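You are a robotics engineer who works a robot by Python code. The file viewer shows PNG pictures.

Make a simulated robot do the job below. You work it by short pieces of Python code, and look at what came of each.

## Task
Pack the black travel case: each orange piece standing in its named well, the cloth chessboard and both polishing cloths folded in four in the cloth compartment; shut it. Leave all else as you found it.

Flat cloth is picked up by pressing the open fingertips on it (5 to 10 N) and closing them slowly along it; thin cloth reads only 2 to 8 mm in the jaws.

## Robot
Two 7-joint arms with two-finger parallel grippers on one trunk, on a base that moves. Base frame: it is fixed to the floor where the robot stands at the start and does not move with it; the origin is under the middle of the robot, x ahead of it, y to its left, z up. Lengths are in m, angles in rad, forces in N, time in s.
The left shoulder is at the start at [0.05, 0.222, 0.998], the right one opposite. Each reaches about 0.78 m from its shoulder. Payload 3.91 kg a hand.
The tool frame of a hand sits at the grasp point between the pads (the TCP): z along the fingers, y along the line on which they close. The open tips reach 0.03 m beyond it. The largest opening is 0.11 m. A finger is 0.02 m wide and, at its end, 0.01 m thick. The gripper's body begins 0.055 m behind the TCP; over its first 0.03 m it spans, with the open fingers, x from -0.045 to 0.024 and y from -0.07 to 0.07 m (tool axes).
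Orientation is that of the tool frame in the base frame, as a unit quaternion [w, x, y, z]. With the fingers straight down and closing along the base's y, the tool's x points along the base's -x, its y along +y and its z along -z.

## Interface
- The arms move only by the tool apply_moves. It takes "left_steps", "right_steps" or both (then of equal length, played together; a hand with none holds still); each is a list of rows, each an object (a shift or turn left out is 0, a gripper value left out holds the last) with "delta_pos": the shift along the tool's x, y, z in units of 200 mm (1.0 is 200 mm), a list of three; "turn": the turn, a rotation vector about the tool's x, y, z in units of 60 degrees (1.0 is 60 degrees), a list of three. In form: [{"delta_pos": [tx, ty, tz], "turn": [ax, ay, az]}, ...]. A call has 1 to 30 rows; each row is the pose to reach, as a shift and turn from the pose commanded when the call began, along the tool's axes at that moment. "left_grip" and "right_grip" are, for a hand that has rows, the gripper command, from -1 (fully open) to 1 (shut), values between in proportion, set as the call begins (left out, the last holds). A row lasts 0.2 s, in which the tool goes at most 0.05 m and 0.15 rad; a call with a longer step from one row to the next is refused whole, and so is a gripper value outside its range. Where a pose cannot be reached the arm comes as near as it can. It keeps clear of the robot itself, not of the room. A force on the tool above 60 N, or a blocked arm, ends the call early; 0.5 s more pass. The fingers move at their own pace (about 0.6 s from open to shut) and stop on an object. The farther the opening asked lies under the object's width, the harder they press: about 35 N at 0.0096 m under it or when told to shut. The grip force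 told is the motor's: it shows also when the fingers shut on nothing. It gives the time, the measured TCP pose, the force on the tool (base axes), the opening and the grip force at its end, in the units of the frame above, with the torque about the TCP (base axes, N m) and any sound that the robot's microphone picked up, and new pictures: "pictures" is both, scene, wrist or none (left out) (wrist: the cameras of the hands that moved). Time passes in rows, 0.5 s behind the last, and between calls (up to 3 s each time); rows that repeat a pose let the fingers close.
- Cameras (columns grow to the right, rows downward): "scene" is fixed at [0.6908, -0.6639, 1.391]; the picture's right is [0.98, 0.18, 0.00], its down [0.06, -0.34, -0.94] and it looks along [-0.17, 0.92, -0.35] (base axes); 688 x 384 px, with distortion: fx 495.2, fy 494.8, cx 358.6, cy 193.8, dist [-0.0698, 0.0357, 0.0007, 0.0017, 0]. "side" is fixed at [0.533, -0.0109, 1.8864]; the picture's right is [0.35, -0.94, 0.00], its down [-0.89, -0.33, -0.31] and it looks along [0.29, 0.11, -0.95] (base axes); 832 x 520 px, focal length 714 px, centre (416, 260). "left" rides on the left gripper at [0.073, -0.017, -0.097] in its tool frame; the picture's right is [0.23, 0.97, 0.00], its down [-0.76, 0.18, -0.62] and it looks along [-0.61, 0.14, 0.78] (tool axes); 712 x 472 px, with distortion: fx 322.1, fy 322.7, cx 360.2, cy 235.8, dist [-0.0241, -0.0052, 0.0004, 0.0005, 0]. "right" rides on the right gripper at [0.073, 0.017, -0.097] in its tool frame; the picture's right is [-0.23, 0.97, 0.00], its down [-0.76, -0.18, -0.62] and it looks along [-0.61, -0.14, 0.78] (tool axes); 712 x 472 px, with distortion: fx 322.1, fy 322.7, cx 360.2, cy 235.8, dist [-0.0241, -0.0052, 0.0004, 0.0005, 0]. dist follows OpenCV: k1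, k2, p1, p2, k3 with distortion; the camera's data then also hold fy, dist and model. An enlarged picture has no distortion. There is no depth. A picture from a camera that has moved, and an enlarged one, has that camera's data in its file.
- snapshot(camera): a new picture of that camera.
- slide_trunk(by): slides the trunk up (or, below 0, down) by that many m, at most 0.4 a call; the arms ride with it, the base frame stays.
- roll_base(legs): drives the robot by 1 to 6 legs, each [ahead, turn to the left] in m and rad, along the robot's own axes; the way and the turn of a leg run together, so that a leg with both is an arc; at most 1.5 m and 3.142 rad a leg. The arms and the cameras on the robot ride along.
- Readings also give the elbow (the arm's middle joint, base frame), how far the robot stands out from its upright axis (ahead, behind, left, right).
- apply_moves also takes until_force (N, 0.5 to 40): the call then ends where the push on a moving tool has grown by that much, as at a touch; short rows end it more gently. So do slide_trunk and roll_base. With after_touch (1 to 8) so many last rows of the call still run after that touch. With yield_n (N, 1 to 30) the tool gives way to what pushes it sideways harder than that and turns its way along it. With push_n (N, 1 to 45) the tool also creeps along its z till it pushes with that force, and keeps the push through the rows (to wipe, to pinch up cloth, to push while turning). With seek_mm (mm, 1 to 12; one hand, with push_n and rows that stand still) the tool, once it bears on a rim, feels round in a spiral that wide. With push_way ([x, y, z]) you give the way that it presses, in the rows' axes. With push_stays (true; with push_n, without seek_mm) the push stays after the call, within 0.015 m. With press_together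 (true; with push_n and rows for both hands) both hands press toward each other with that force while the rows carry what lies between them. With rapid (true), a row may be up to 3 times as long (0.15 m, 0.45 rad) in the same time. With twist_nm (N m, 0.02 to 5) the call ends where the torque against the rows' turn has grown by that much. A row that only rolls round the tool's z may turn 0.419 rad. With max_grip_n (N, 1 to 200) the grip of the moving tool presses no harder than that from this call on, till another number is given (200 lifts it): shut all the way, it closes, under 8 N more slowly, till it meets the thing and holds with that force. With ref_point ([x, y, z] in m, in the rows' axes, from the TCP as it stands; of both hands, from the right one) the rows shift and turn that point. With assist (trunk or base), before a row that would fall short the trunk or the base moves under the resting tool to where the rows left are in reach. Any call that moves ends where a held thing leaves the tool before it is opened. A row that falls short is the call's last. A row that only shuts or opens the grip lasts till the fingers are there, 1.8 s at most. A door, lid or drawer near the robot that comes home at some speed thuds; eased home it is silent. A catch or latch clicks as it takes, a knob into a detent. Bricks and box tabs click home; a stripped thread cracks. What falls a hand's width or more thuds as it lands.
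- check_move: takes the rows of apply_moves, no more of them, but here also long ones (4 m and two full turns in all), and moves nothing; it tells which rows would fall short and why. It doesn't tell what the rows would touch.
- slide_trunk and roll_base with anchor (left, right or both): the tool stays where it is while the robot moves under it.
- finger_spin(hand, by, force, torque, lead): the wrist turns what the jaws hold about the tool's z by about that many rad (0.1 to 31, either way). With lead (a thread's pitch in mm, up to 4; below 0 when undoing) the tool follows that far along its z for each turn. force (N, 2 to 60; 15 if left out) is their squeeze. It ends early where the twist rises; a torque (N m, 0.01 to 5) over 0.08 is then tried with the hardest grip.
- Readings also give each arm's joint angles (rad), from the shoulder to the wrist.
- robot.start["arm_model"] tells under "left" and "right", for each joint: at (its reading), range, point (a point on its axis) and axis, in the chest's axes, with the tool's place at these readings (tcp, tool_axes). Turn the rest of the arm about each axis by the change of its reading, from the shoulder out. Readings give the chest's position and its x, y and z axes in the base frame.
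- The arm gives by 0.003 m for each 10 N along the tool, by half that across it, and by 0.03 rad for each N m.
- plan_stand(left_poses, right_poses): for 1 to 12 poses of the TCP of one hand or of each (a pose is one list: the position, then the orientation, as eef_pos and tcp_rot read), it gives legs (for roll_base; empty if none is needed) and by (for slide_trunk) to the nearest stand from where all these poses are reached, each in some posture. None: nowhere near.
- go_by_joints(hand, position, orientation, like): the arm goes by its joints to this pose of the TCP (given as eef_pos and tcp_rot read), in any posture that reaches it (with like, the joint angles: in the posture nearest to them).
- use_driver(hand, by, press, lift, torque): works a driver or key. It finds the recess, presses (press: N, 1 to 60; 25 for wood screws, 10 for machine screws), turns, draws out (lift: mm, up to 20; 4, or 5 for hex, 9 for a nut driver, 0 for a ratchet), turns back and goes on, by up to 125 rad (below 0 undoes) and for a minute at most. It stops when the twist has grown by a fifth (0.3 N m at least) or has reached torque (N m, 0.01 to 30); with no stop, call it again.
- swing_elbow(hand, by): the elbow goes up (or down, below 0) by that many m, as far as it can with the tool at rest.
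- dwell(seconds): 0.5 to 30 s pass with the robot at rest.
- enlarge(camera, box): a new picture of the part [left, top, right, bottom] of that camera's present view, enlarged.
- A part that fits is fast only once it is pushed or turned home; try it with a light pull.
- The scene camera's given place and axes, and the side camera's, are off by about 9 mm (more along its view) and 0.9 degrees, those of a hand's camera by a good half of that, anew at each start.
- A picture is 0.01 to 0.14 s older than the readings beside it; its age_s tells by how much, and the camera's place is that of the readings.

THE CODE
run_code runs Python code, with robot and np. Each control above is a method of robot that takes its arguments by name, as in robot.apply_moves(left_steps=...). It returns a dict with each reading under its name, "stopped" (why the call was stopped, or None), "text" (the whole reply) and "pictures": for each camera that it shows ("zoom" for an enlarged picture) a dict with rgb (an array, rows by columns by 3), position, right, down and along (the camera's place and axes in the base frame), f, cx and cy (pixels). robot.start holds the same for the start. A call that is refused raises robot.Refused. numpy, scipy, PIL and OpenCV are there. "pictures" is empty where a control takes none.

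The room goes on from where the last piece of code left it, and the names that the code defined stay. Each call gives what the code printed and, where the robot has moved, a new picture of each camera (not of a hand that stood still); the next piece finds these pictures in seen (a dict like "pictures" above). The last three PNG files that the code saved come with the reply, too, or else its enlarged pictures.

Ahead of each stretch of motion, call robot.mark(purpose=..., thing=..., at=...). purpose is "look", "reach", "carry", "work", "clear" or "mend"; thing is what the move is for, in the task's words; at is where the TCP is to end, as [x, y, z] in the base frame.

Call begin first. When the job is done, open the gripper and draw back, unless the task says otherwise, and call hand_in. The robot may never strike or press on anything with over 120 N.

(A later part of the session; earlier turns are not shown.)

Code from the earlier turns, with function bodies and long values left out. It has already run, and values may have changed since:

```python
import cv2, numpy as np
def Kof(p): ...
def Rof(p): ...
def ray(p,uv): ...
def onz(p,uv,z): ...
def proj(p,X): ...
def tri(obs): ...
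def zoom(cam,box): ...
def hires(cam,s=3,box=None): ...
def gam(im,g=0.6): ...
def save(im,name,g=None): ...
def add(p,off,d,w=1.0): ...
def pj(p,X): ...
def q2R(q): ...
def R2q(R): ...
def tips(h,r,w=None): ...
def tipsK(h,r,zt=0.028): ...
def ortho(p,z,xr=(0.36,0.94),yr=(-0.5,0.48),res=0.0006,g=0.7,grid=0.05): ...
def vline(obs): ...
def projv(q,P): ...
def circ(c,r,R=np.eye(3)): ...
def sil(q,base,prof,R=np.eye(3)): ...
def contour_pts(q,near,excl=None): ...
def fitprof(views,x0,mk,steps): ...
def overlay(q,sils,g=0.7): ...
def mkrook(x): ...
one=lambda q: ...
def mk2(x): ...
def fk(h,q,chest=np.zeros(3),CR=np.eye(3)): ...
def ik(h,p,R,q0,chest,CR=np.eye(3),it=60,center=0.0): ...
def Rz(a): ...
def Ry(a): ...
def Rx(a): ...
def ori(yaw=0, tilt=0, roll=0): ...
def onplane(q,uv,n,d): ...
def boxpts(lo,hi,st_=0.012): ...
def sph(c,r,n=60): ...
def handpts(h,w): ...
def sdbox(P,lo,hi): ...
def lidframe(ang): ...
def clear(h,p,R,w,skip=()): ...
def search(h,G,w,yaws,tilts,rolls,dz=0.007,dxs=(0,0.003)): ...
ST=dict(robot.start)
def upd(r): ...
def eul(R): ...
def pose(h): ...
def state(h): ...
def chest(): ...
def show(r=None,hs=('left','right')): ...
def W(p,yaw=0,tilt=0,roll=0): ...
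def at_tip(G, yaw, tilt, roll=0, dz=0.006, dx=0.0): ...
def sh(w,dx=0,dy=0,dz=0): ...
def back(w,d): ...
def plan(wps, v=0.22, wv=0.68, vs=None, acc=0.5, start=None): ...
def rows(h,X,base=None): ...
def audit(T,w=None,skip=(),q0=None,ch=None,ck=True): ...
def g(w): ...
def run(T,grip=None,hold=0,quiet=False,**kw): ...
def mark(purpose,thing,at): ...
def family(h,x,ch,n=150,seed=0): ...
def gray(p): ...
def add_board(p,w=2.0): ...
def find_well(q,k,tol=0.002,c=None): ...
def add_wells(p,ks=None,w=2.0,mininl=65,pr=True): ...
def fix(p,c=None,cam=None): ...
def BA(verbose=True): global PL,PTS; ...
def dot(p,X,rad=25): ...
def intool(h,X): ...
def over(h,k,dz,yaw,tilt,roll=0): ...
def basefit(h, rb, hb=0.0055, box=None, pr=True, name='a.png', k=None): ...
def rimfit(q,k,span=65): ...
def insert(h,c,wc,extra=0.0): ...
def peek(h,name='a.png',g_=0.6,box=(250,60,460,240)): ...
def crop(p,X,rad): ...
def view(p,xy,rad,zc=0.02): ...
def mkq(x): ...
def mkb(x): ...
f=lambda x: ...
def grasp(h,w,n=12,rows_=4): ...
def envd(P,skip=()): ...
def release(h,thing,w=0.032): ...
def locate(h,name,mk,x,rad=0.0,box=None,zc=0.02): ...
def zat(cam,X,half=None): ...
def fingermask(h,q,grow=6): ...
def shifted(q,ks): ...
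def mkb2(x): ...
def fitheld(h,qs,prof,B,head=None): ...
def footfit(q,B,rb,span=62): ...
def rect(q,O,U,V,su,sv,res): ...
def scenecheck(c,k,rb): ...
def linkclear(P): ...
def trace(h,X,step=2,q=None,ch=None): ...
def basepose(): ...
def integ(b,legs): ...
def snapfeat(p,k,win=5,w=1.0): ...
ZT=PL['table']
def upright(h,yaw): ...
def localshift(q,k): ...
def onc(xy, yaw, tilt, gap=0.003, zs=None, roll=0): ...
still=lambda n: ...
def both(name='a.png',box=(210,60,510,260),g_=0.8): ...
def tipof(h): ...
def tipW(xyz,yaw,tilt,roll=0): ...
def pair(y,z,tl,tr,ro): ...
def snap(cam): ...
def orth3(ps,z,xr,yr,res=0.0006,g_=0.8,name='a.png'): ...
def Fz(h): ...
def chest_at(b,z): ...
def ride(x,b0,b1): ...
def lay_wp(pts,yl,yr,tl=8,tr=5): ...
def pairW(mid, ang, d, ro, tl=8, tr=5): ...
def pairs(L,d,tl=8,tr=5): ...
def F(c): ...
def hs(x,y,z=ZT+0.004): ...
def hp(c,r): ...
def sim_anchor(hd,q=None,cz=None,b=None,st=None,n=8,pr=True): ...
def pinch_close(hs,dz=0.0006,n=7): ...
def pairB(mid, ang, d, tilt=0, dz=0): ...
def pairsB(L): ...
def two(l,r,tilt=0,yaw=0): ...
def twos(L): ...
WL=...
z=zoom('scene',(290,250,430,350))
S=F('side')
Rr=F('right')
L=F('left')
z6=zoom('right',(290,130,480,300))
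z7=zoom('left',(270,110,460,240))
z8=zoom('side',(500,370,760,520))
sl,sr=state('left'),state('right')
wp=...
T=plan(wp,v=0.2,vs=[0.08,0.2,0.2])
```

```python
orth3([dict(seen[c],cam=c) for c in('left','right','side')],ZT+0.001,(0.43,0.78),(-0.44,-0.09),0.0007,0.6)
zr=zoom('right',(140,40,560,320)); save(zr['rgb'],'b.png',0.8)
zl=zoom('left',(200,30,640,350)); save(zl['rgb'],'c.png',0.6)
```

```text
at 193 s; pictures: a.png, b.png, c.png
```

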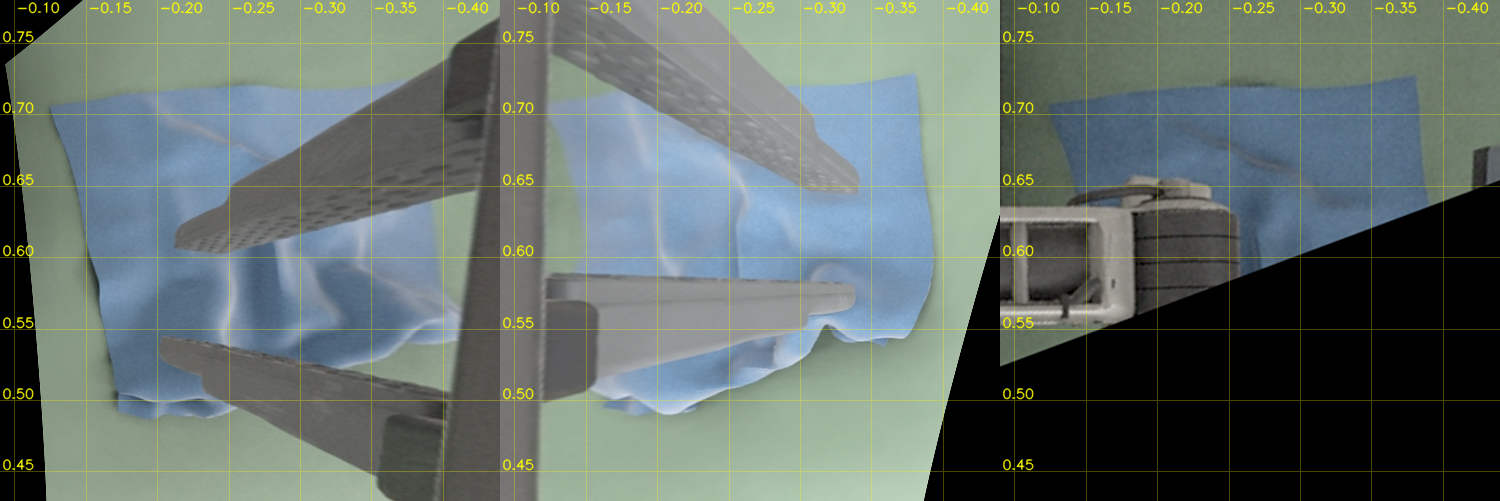

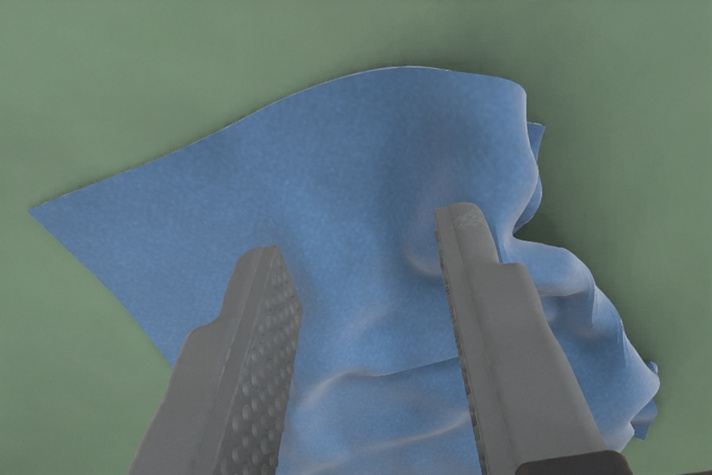

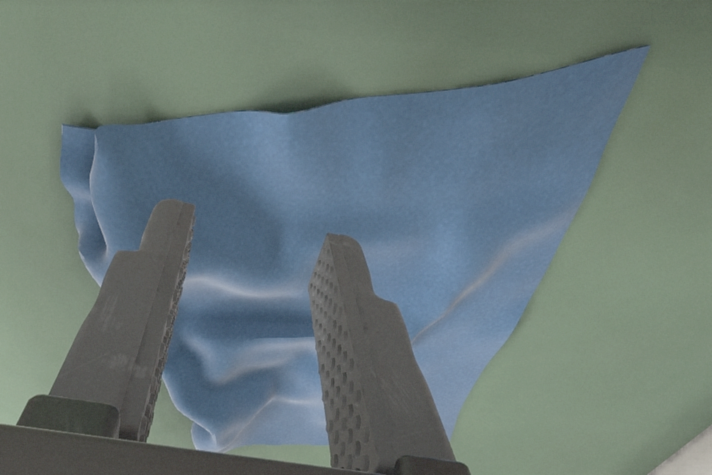

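```python
zc=ZT+0.001
PL=onc([0.588,-0.169],-79,1,0,zc); PR=onc([0.6025,-0.378],93,1,0,zc)
def press_to(P,first=0.012,deep=0.0028):
    return plan({h:[sh(p,dz=first+0.012),sh(p,dz=0.004),sh(p,dz=0.001),sh(p,dz=-deep)] for h,p in P.items()},vs=[0.14,0.07,0.025,0.015])
f0=(Fz('left'),Fz('right'))
T=press_to({'left':PL,'right':PR}); audit(T,w=0.036,skip=('table',))
mark('reach','blue polishing cloth',PR)
r=run(T,hold=1); print(f0,Fz('left'),Fz('right'))
both()
```

```text
left 8 rows {'f': ('case', 0.0615), 'b': ('case', 0.0673), 'arm': ('rook1', 0.133)} ikerr 0.0002 q [ 1.4   0.27 -1.81  1.55  1.4  -1.27  0.12] elbow [0.549 0.108 1.154]
right 8 rows {'f': ('shorts', 0.0708), 'b': ('shorts', 0.0808), 'arm': ('shorts', 0.164)} ikerr 0.0002 q [ 1.59  0.61 -2.06  1.52  1.62 -1.08 -0.9 ] elbow [ 0.399 -0.536  1.202]
hand gap 0.12
check: every row is in reach
stopped: None t 195.3 []
left [ 0.5874 -0.1692  0.8817] ytr [-79.1   0.9   0.3] w 0.0362 gf 0.0 F [-1.5, 1.6, 12.1] elbow [0.549, 0.106, 1.157] q [1.412, 0.265, -1.822, 1.55, 1.408, -1.264, 0.127]
right [ 0.6028 -0.379   0.8817] ytr [93.1  0.8  0.1] w 0.0358 gf 0.0 F [-2.3, 1.5, 7.0] elbow [0.399, -0.535, 1.2039] q [1.592, 0.6, -2.07, 1.518, 1.634, -1.082, -0.913]
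(2.9, -0.5) 12.1 7.0
at 195 s; pictures: scene, right, left, side, a.png
```

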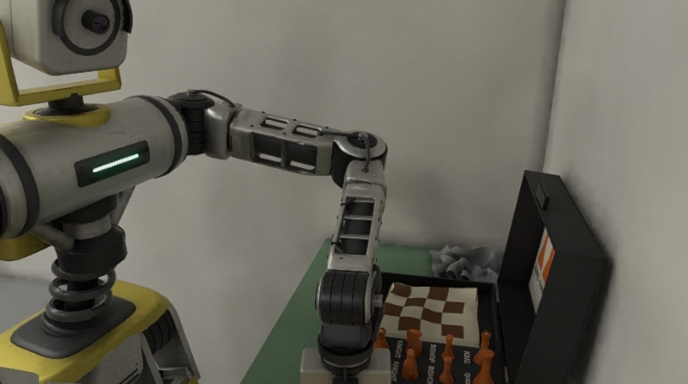

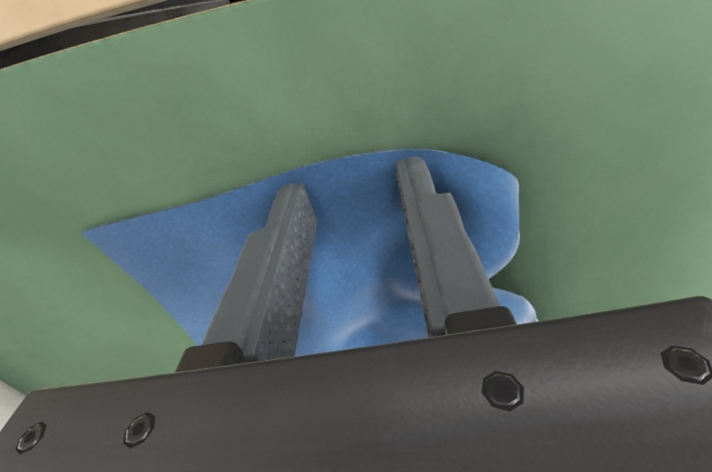

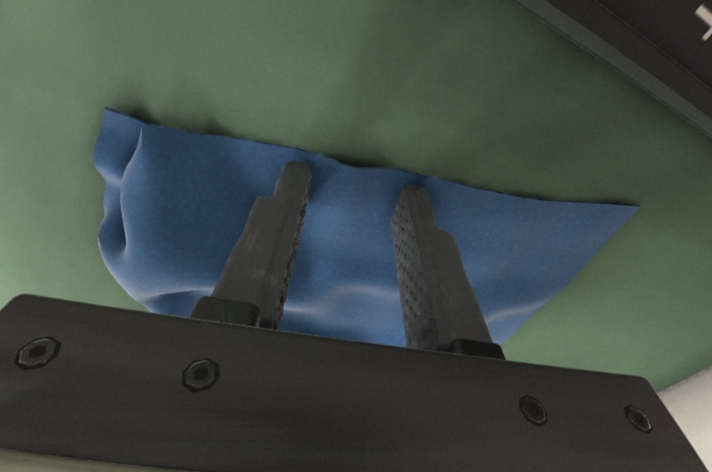

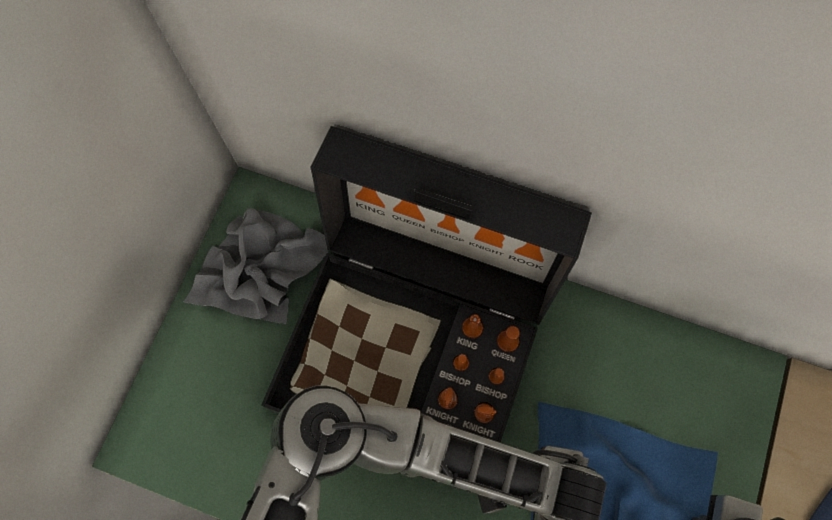

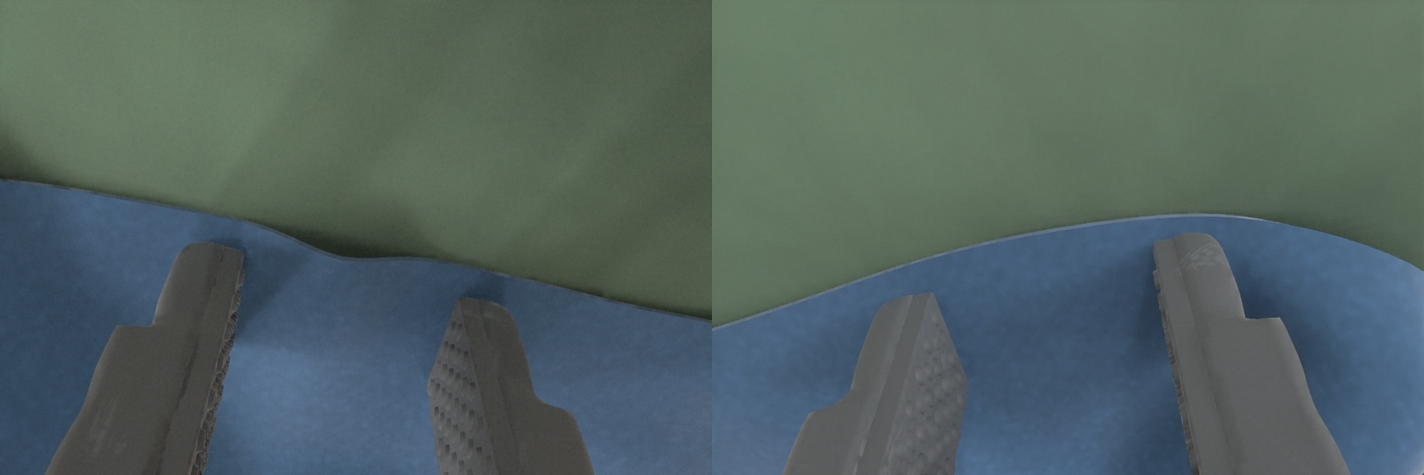

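```python
mark('work','blue polishing cloth',PR)
r=pinch_close(('left','right'),{'left':-0.0005,'right':0.0},6)
if all(0.0012<ST[h+'_grip_width']<0.006 for h in('left','right')):
    T=plan({'left':[tipW([0.59,-0.165,0.89],-83,3),tipW([0.625,-0.158,0.96],-88,8),tipW([0.665,-0.158,1.005],-90,10,8)],
            'right':[tipW([0.604,-0.381,0.89],93,3),tipW([0.632,-0.384,0.96],91,8),tipW([0.665,-0.385,1.005],90,10,-8)]},vs=[0.08,0.12,0.14])
    audit(T,w=0.003,skip=('table',)); mark('work','blue polishing cloth',T['right'][-1]); r=run(T,hold=1)
```

```text
stopped: None t 197.7 []
left [ 0.587  -0.1692  0.8817] ytr [-79.2   1.1  -0. ] w 0.0024 gf 21.6 F [-2.2, 1.0, 8.3] elbow [0.549, 0.107, 1.157] q [1.41, 0.271, -1.819, 1.553, 1.412, -1.262, 0.124]
right [ 0.6027 -0.3787  0.8817] ytr [93.1  0.8  0.1] w 0.0025 gf 21.8 F [-1.8, 0.1, 7.1] elbow [0.399, -0.5359, 1.204] q [1.592, 0.604, -2.066, 1.522, 1.63, -1.08, -0.909]
left 9 rows {'f': ('case', 0.0644), 'b': ('kn2', 0.0726), 'arm': ('rook1', 0.145)} ikerr 0.0002 q [ 1.64  0.43 -1.65  1.58  1.54 -1.32 -0.24] elbow [0.548 0.154 1.226]
right 9 rows {'f': ('shorts', 0.0711), 'b': ('shorts', 0.0903), 'arm': ('shorts', 0.176)} ikerr 0.0001 q [ 1.78  0.68 -1.89  1.43  1.85 -1.21 -1.07] elbow [ 0.38  -0.55   1.254]
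hand gap 0.125
check: every row is in reach
stopped: None t 200.1 []
left [ 0.6617 -0.1537  1.027 ] ytr [-89.8  10.    8.2] w 0.0024 gf 21.5 F [-1.2, 0.1, -0.1] elbow [0.548, 0.154, 1.227] q [1.646, 0.431, -1.658, 1.59, 1.539, -1.311, -0.229]
right [ 0.6622 -0.3901  1.0263] ytr [90.  10.2 -7.7] w 0.0024 gf 21.6 F [-1.2, 0.5, -0.4] elbow [0.38, -0.55, 1.253] q [1.782, 0.679, -1.89, 1.428, 1.854, -1.208, -1.079]
at 200 s; pictures: scene, right, left, side
```

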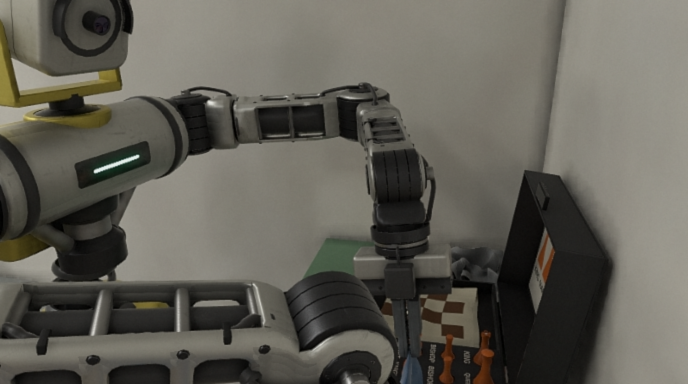

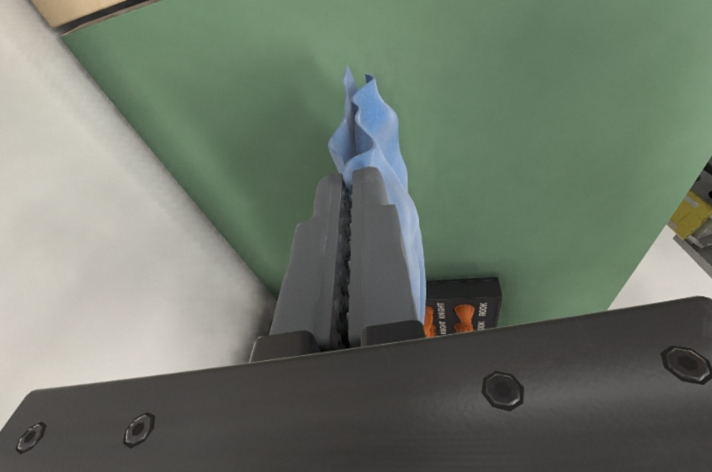

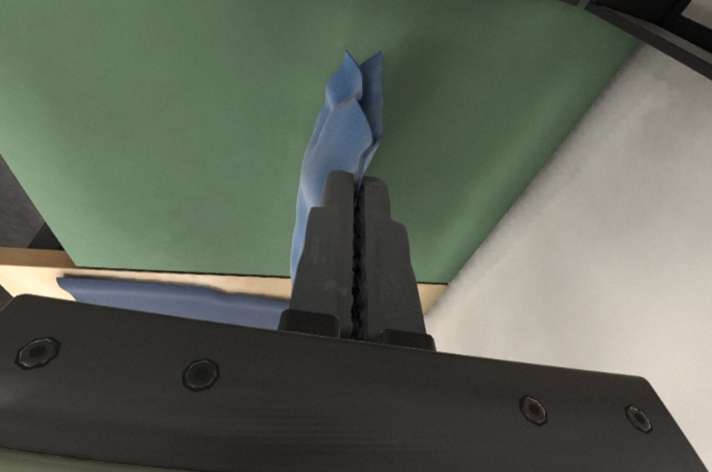

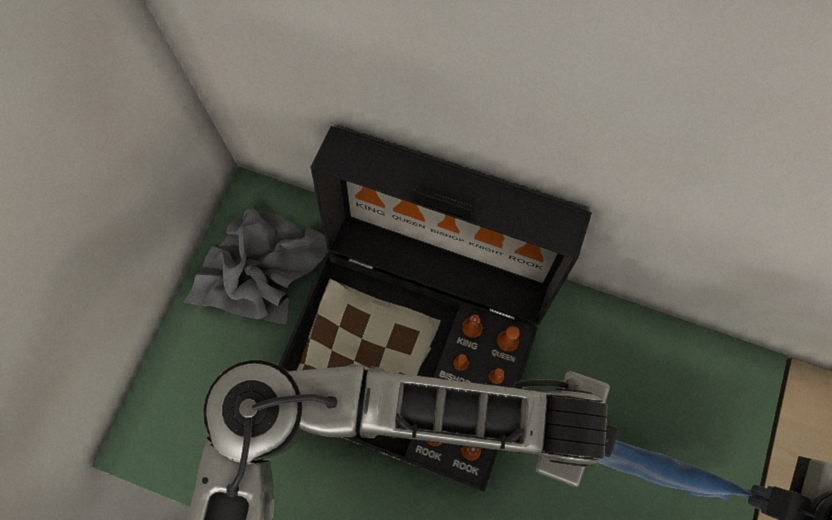

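```python
zl=zoom('left',(260,30,440,210)); zr=zoom('right',(270,45,450,225))
save(np.hstack([zl['rgb'],zr['rgb']]),'a.png',0.7)
zs=zoom('side',(580,410,780,520)); save(zs['rgb'],'b.png',0.6)
```

```text
at 201 s; pictures: a.png, b.png
```

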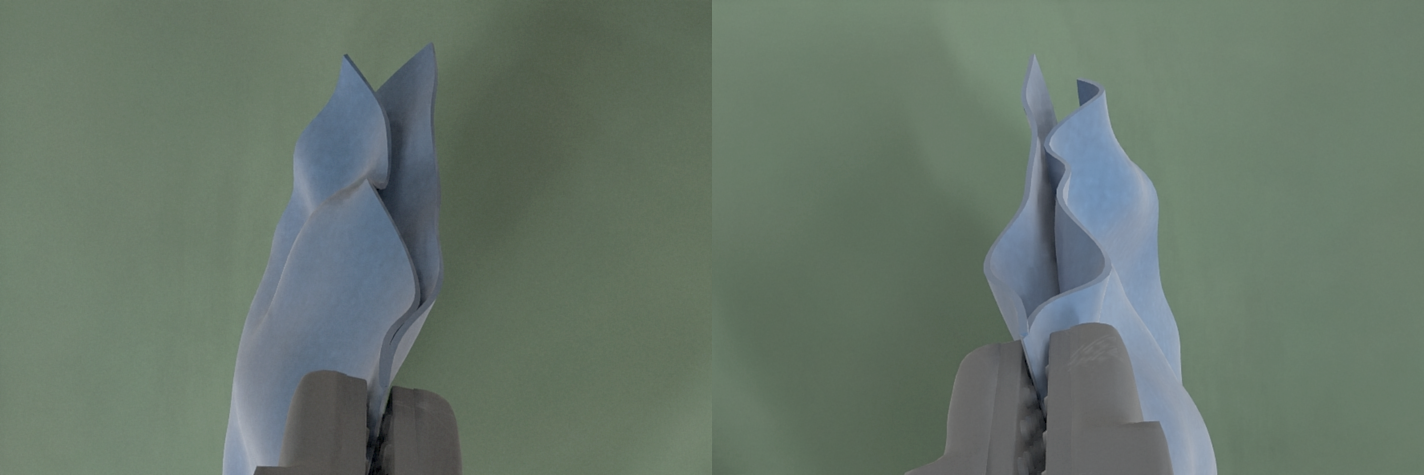

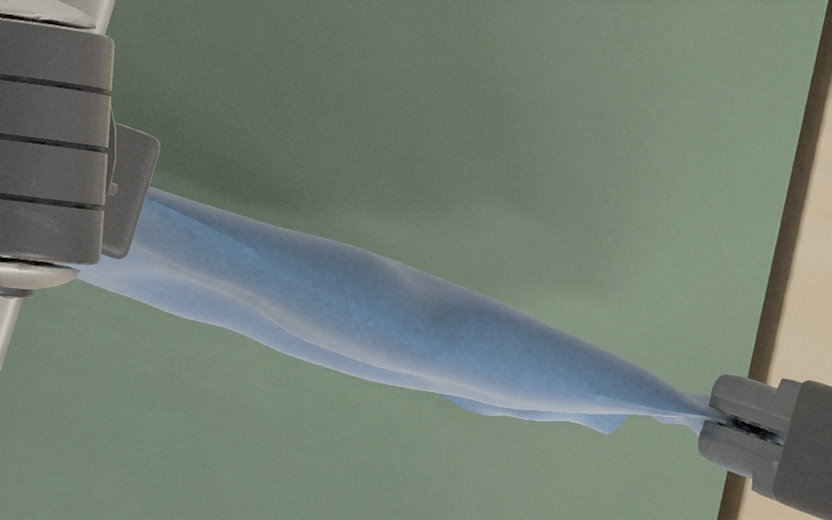

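```python
def lay2(pts,yl,yr,tl=10,tr=10):
    return {'left':[tipW([x,yl,z],-90,tl,ro) for x,z,ro in pts],'right':[tipW([x,yr,z],90,tr,-ro) for x,z,ro in pts]}
T=plan(lay2([(0.657,0.982,13),(0.640,0.960,18),(0.58,0.905,27),(0.535,0.876,31),(0.503,0.867,32)],-0.1575,-0.3865),v=0.09)
audit(T,w=0.018)
mark('work','blue polishing cloth',T['right'][-1]); r=run(T)
```

```text
left 14 rows {'f': ('table', 0.0007), 'b': ('table', 0.0463), 'arm': ('table', 0.15)} ikerr 0.0 q [ 1.35  0.26 -2.04  2.19  0.53 -1.51  0.7 ] elbow [0.545 0.108 1.135]
right 14 rows {'f': ('table', 0.0007), 'b': ('shorts', 0.0435), 'arm': ('shorts', 0.129)} ikerr 0.0 q [ 1.44  1.22 -2.11  2.27  0.51 -0.72 -0.27] elbow [ 0.24  -0.628  1.182]
hand gap 0.168
check: every row is in reach
stopped: None t 204.3 []
left [ 0.49   -0.1528  0.8868] ytr [-90.3   9.9  31.8] w 0.0024 gf 21.5 F [-0.5, 1.4, 2.1] elbow [0.543, 0.111, 1.13] q [1.332, 0.274, -2.023, 2.189, 0.522, -1.52, 0.679]
right [ 0.4902 -0.3908  0.8865] ytr [ 89.8   9.9 -32.2] w 0.0024 gf 21.4 F [-2.2, 0.3, 0.4] elbow [0.238, -0.628, 1.179] q [1.405, 1.229, -2.079, 2.272, 0.506, -0.726, -0.274]
at 204 s; pictures: scene, right, left, side
```

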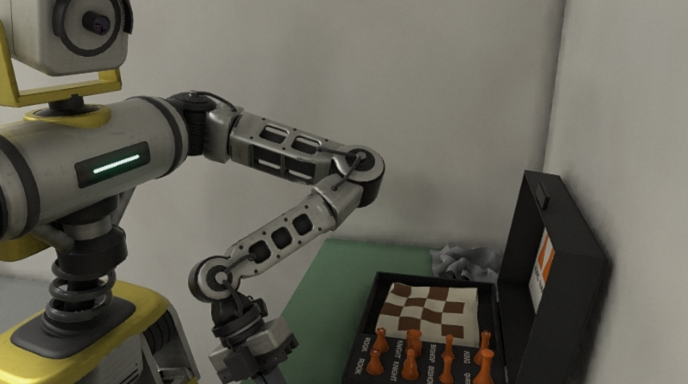

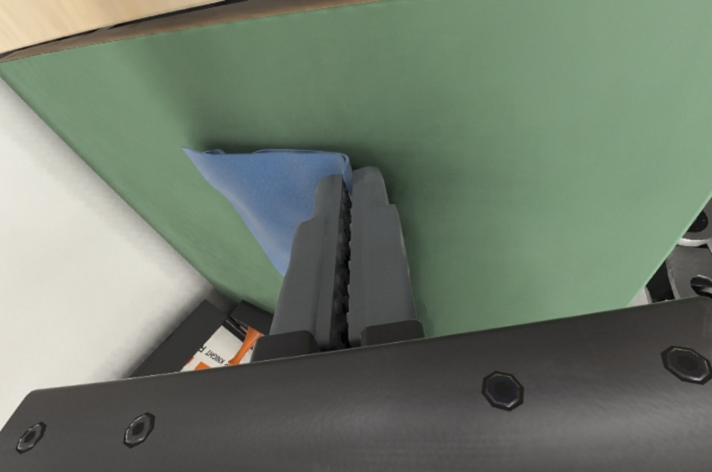

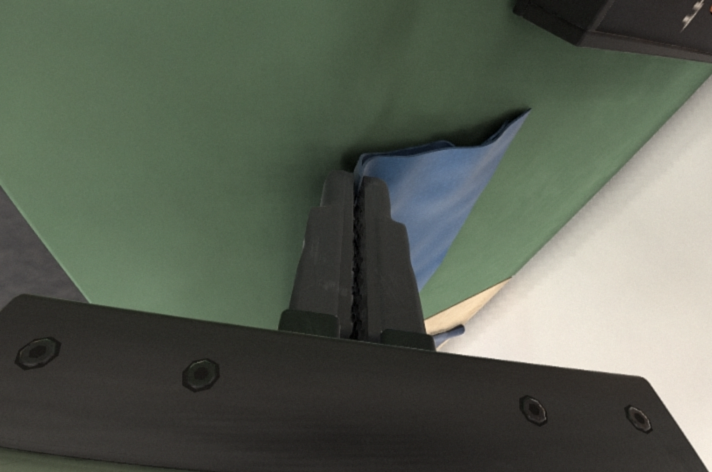

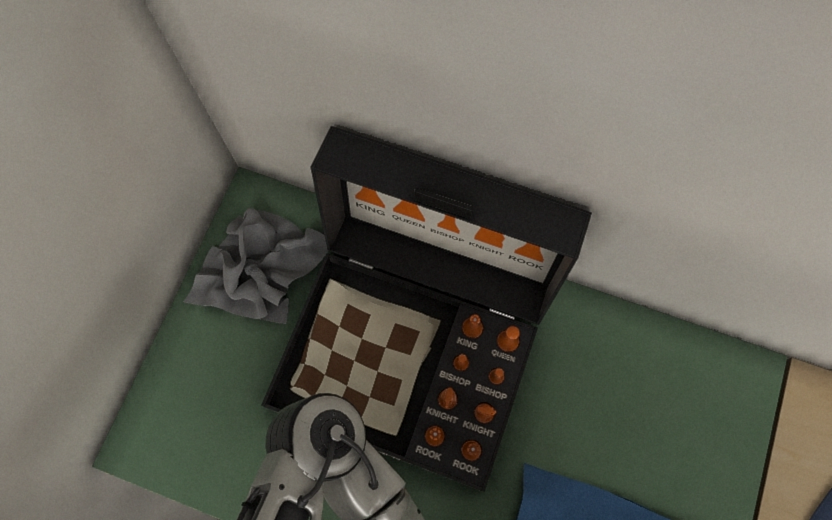

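```python
sl,sr=state('left'),state('right')
wp={'left':[back(sl,0.022),W([0.495,-0.155,0.95],-98,8,16),W([0.58,-0.19,0.965],-140,6,3),W([0.622,-0.268,0.945],-180,8,0)],
    'right':[back(sr,0.022),W([0.48,-0.388,0.95],82,8,-16),W([0.48,-0.35,0.965],40,6,-3),W([0.492,-0.274,0.945],0,8,0)]}
T=plan(wp,v=0.2,vs=[0.08,0.16,0.2,0.2]); audit(T,w=0.04,skip=('table',))
mark('reach','blue polishing cloth',T['right'][-1])
r=run({h:np.array([state(h)]) for h in('left','right')},grip={'left':0.016,'right':0.016},max_grip_n=200,quiet=True)
k=4
r=run({h:T[h][:k] for h in T},quiet=True) if False else None
r=run(T)
```

```text
left 17 rows {'f': ('case', 0.0678), 'b': ('case', 0.1078), 'arm': ('table', 0.16)} ikerr 0.0001 q [ 1.47 -0.12 -1.7   0.92  1.7  -1.47 -1.94] elbow [ 0.532 -0.007  1.177]
right 17 rows {'f': ('shorts', 0.0568), 'b': ('shorts', 0.0463), 'arm': ('shorts', 0.137)} ikerr 0.0002 q [ 1.57  0.65 -1.86  2.18  1.26 -1.31  1.41] elbow [ 0.391 -0.544  1.203]
hand gap 0.056
check: every row is in reach
stopped: None t 208.8 []
left [ 0.6223 -0.2672  0.9454] ytr [-179.8    8.1   -0.2] w 0.0163 gf 0.0 F [0.1, 0.3, 3.5] elbow [0.532, -0.007, 1.173] q [1.449, -0.119, -1.66, 0.908, 1.653, -1.491, -1.934]
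right [ 0.4928 -0.2734  0.9441] ytr [-0.5  8.1 -0.1] w 0.0163 gf 0.1 F [-1.9, 1.0, 1.3] elbow [0.392, -0.543, 1.203] q [1.566, 0.641, -1.861, 2.175, 1.255, -1.311, 1.417]
at 209 s; pictures: scene, right, left, side
```

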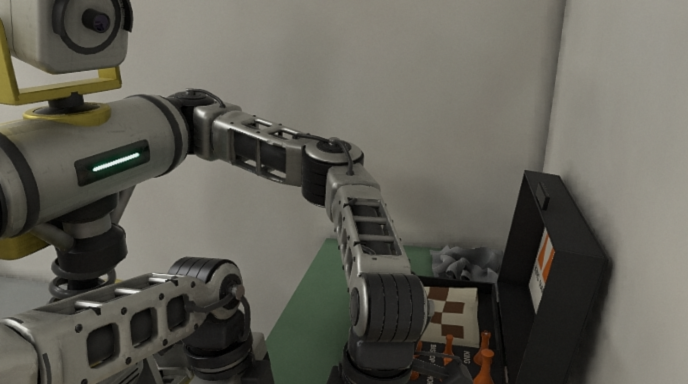

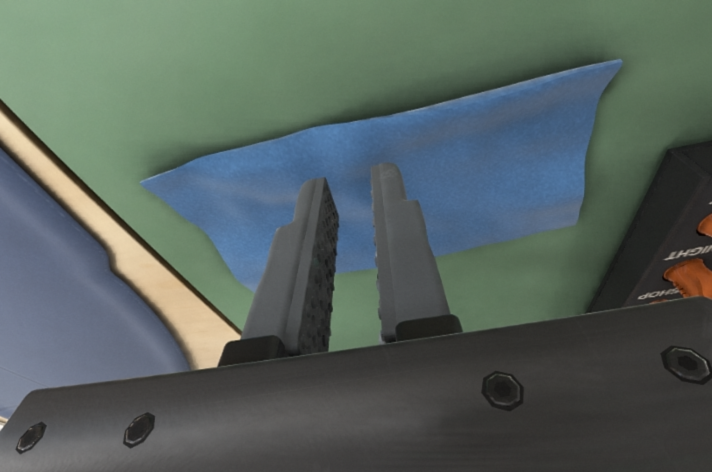

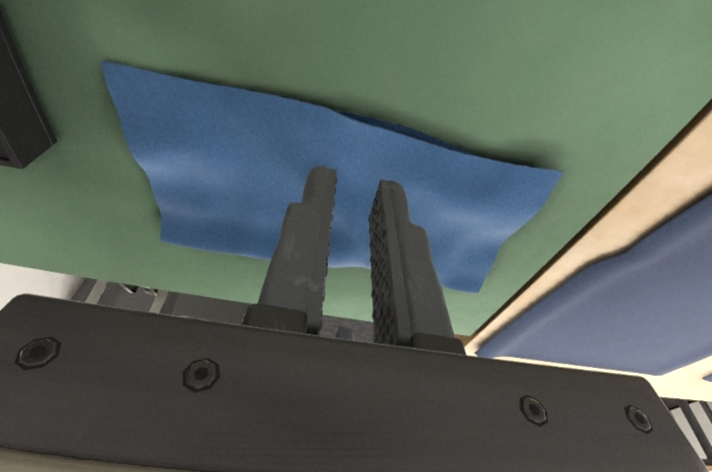

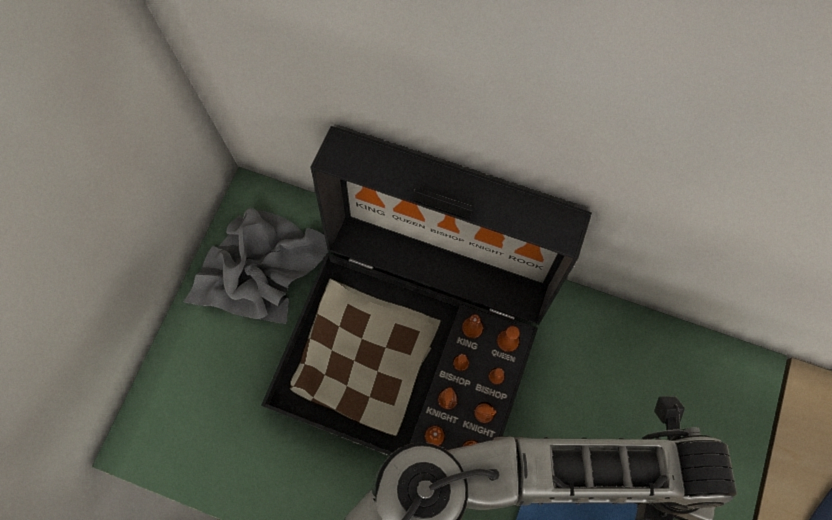

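```python
orth3([dict(seen[c],cam=c) for c in('left','right')],ZT+0.002,(0.45,0.67),(-0.43,-0.11),0.00045,0.6)
zl=zoom('left',(230,60,480,200)); save(zl['rgb'],'b.png',0.55)
zl2=zoom('left',(80,40,600,300)); save(zl2['rgb'],'c.png',0.55)
```

```text
at 209 s; pictures: a.png, b.png, c.png
```

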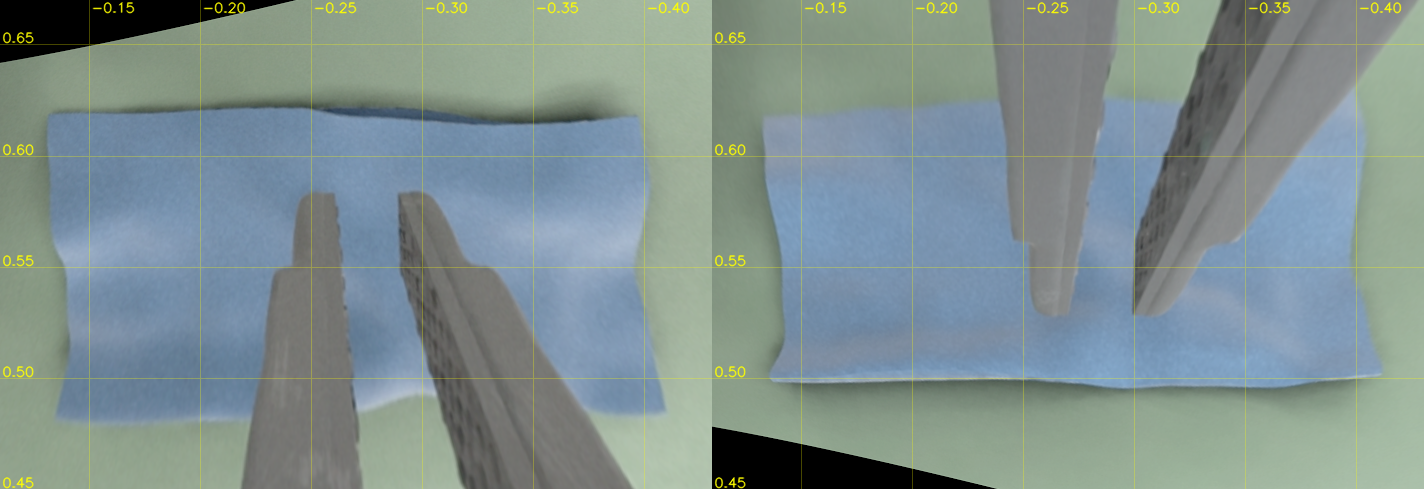

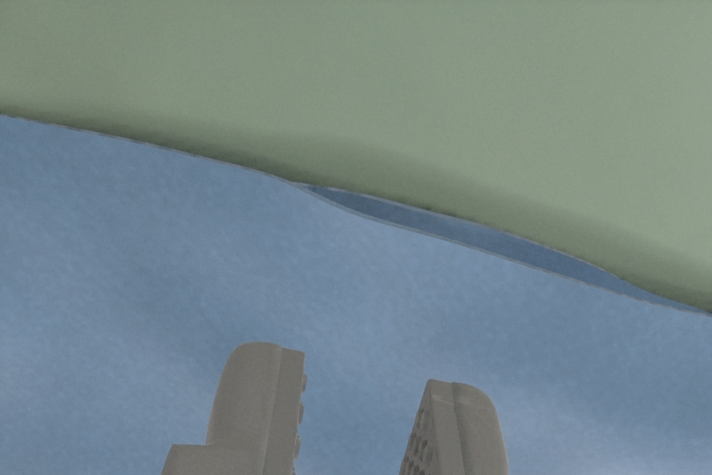

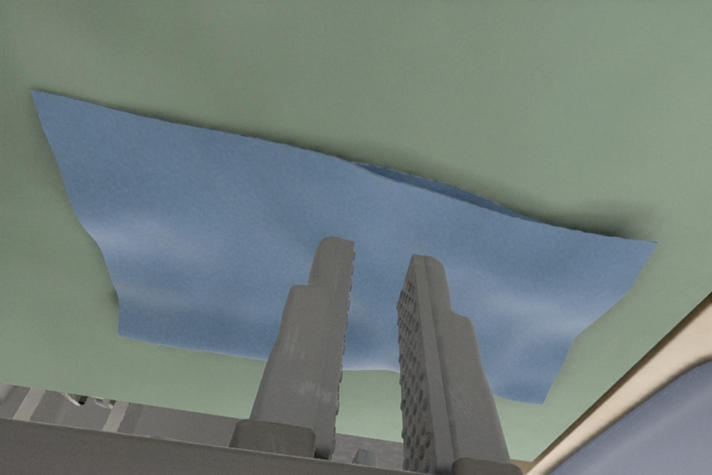

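```python
z1l,z2l=ZT+0.001,ZT+0.002
yl_=-0.265
L0=onc([0.6215,yl_],-180,-4,0,z2l); L1=onc([0.6095,yl_],-180,-3,0,z2l); L2=onc([0.6090,yl_],-180,4,0,z2l); L3=onc([0.6090,yl_],-180,12,0,z1l)
R0=onc([0.5045,-0.270],0,4,0,z2l)
wp={'left':[sh(L0,dx=0.003,dz=0.02),sh(L0,dz=0.003),sh(L0,dz=-0.0012),sh(L1,dz=-0.0012),sh(L2,dz=-0.0012),sh(L3,dz=-0.0028)],
    'right':[sh(R0,dx=-0.012,dz=0.045),sh(R0,dx=-0.008,dz=0.034),sh(R0,dx=-0.006,dz=0.028),sh(R0,dx=-0.003,dz=0.018),sh(R0,dz=0.003),sh(R0,dz=-0.0026)]}
T=plan(wp,vs=[0.12,0.07,0.02,0.025,0.05,0.05]); audit(T,w=0.036,skip=('table',))
print(np.c_[T['left'][:,[0,2,4]],T['right'][:,[0,2,4]]].round(4))
```

```text
left 14 rows {'f': ('case', 0.1413), 'b': ('case', 0.1221), 'arm': ('rook1', 0.157)} ikerr 0.0001 q [ 1.32 -0.17 -1.7   0.75  1.65 -1.43 -2.04] elbow [ 0.518 -0.02   1.136]
right 14 rows {'f': ('case', 0.1543), 'b': ('case', 0.136), 'arm': ('table', 0.175)} ikerr 0.0002 q [ 1.44  0.57 -1.93  2.    1.21 -1.22  1.34] elbow [ 0.403 -0.527  1.17 ]
hand gap 0.02
check: every row is in reach
[[ 0.6223  0.9419  5.6079  0.492   0.9438  7.2804]
 [ 0.6224  0.9293 -0.1118  0.4908  0.94    5.3275]
 [ 0.6224  0.9082 -3.8693  0.4904  0.9306  4.0446]
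 [ 0.6208  0.8943 -4.      0.4919  0.9234  4.    ]
 [ 0.6194  0.8857 -4.      0.4946  0.9167  4.    ]
 [ 0.6194  0.8827 -4.      0.4958  0.9131  4.    ]
 [ 0.6181  0.882  -3.9327  0.4971  0.909   4.    ]
 [ 0.6134  0.8819 -3.6428  0.4982  0.9056  4.    ]
 [ 0.6087  0.8819 -3.2058  0.4991  0.9024  4.    ]
 [ 0.6084  0.8819 -1.265   0.5008  0.8951  4.    ]
 [ 0.6103  0.882   2.4181  0.5022  0.8882  4.    ]
 [ 0.6121  0.8819  6.1045  0.5024  0.8841  4.    ]
 [ 0.614   0.881   9.7909  0.5024  0.8812  4.    ]
 [ 0.6152  0.8802 12.      0.5024  0.8806  4.    ]]
at 209 s; pictures: scene, side
```

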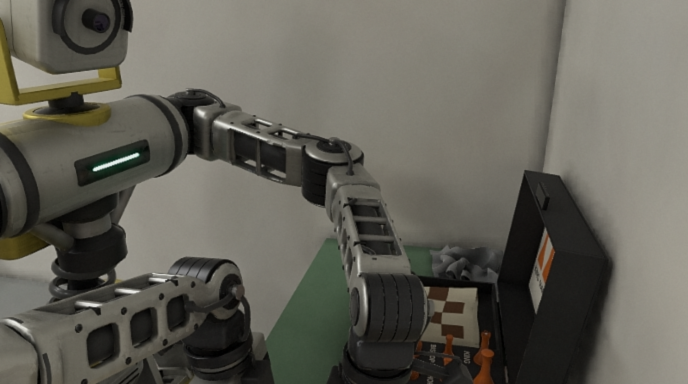

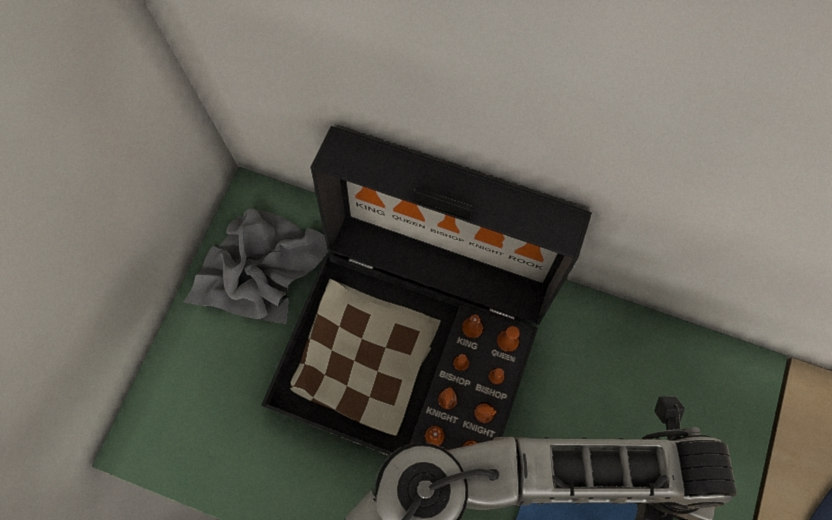

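```python
mark('work','blue polishing cloth',L1)
r=run({h:T[h][:9] for h in T},grip={'left':0.036,'right':0.036},max_grip_n=200)
peek('left',box=(240,110,480,270))
```

```text
stopped: None t 211.1 []
left [ 0.6092 -0.2658  0.8832] ytr [-179.9   -3.8    0.5] w 0.0364 gf 0.0 F [1.9, 1.0, 7.0] elbow [0.533, 0.005, 1.154] q [1.401, -0.077, -1.817, 1.124, 1.449, -1.271, -1.71]
right [ 0.4982 -0.2703  0.9023] ytr [0.5 4.1 0.1] w 0.0364 gf 0.1 F [-1.2, 1.3, 1.0] elbow [0.401, -0.532, 1.182] q [1.492, 0.593, -1.906, 2.056, 1.255, -1.251, 1.344]
at 211 s; pictures: scene, right, left, side, a.png
```

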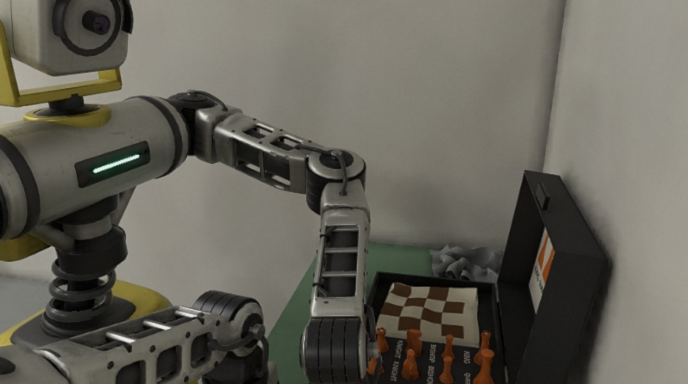

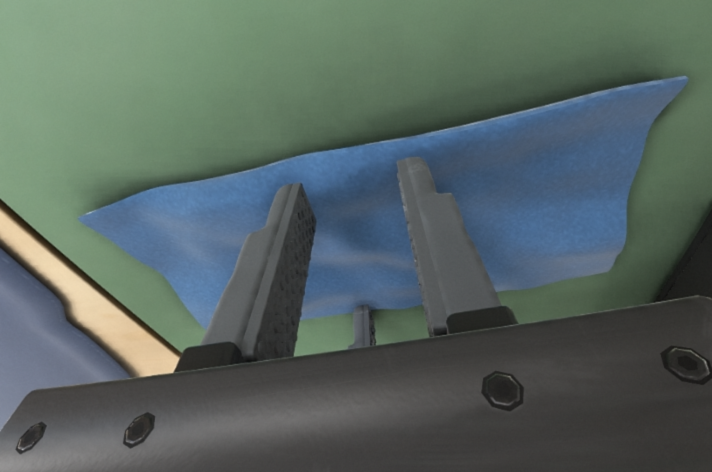

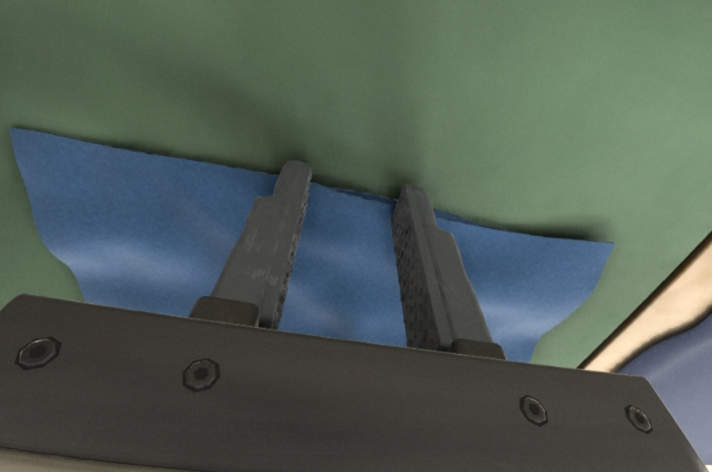

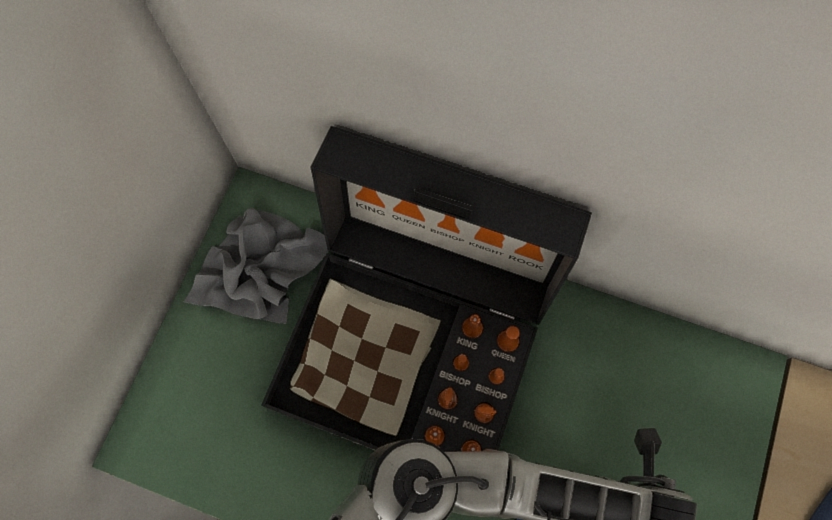

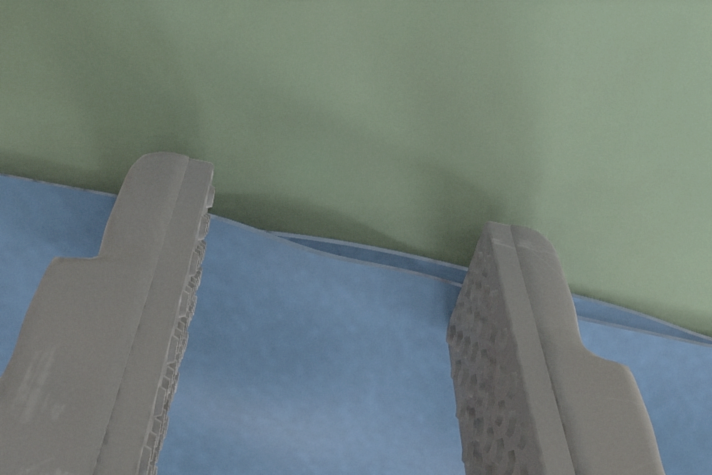

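```python
Rr=F('right')
for uv in [(300,155),(350,146),(410,137)]: print(onz(Rr,uv,ZT+0.004).round(4),onz(Rr,uv,ZT+0.008).round(4))
xc=onz(Rr,(350,146),ZT+0.005)[0]
R0=onc([xc+0.011,-0.270],0,2,0,z2l); L2=onc([0.6085,-0.2655],-180,-1,0,z2l)
sl=state('left')
T=plan({'left':[sh(sl,dz=-0.001),sh(L2,dz=-0.0015),sh(L2,dz=-0.0027)],'right':[sh(R0,dz=0.008),sh(R0,dz=0.002),sh(R0,dz=-0.0026)]},vs=[0.06,0.04,0.02])
audit(T,w=0.036,skip=('table',))
mark('reach','blue polishing cloth',R0)
r=run(T,hold=1)
both()
```

```text
[ 0.4885 -0.2911  0.8546] [ 0.4866 -0.2899  0.8586]
[ 0.4896 -0.2691  0.8546] [ 0.4876 -0.2686  0.8586]
[ 0.4915 -0.2438  0.8546] [ 0.4895 -0.2441  0.8586]
left 4 rows {'f': ('case', 0.1418), 'b': ('case', 0.1248), 'arm': ('rook1', 0.165)} ikerr 0.0001 q [ 1.39 -0.09 -1.8   1.07  1.49 -1.29 -1.76] elbow [0.531 0.002 1.149]
right 4 rows {'f': ('case', 0.1554), 'b': ('case', 0.136), 'arm': ('table', 0.175)} ikerr 0.0001 q [ 1.45  0.57 -1.92  1.99  1.26 -1.23  1.32] elbow [ 0.404 -0.526  1.17 ]
hand gap 0.018
check: every row is in reach
stopped: None t 212.2 []
left [ 0.6091 -0.2655  0.8826] ytr [180.   -1.1   0.1] w 0.0364 gf 0.1 F [3.2, -0.4, 9.3] elbow [0.532, 0.002, 1.15] q [1.388, -0.089, -1.798, 1.072, 1.489, -1.297, -1.765]
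right [ 0.4997 -0.2699  0.8821] ytr [-0.1  1.8  0.1] w 0.0364 gf 0.3 F [-0.6, -0.1, 3.0] elbow [0.404, -0.526, 1.17] q [1.447, 0.569, -1.915, 1.988, 1.267, -1.234, 1.312]
at 212 s; pictures: scene, right, side, a.png
```

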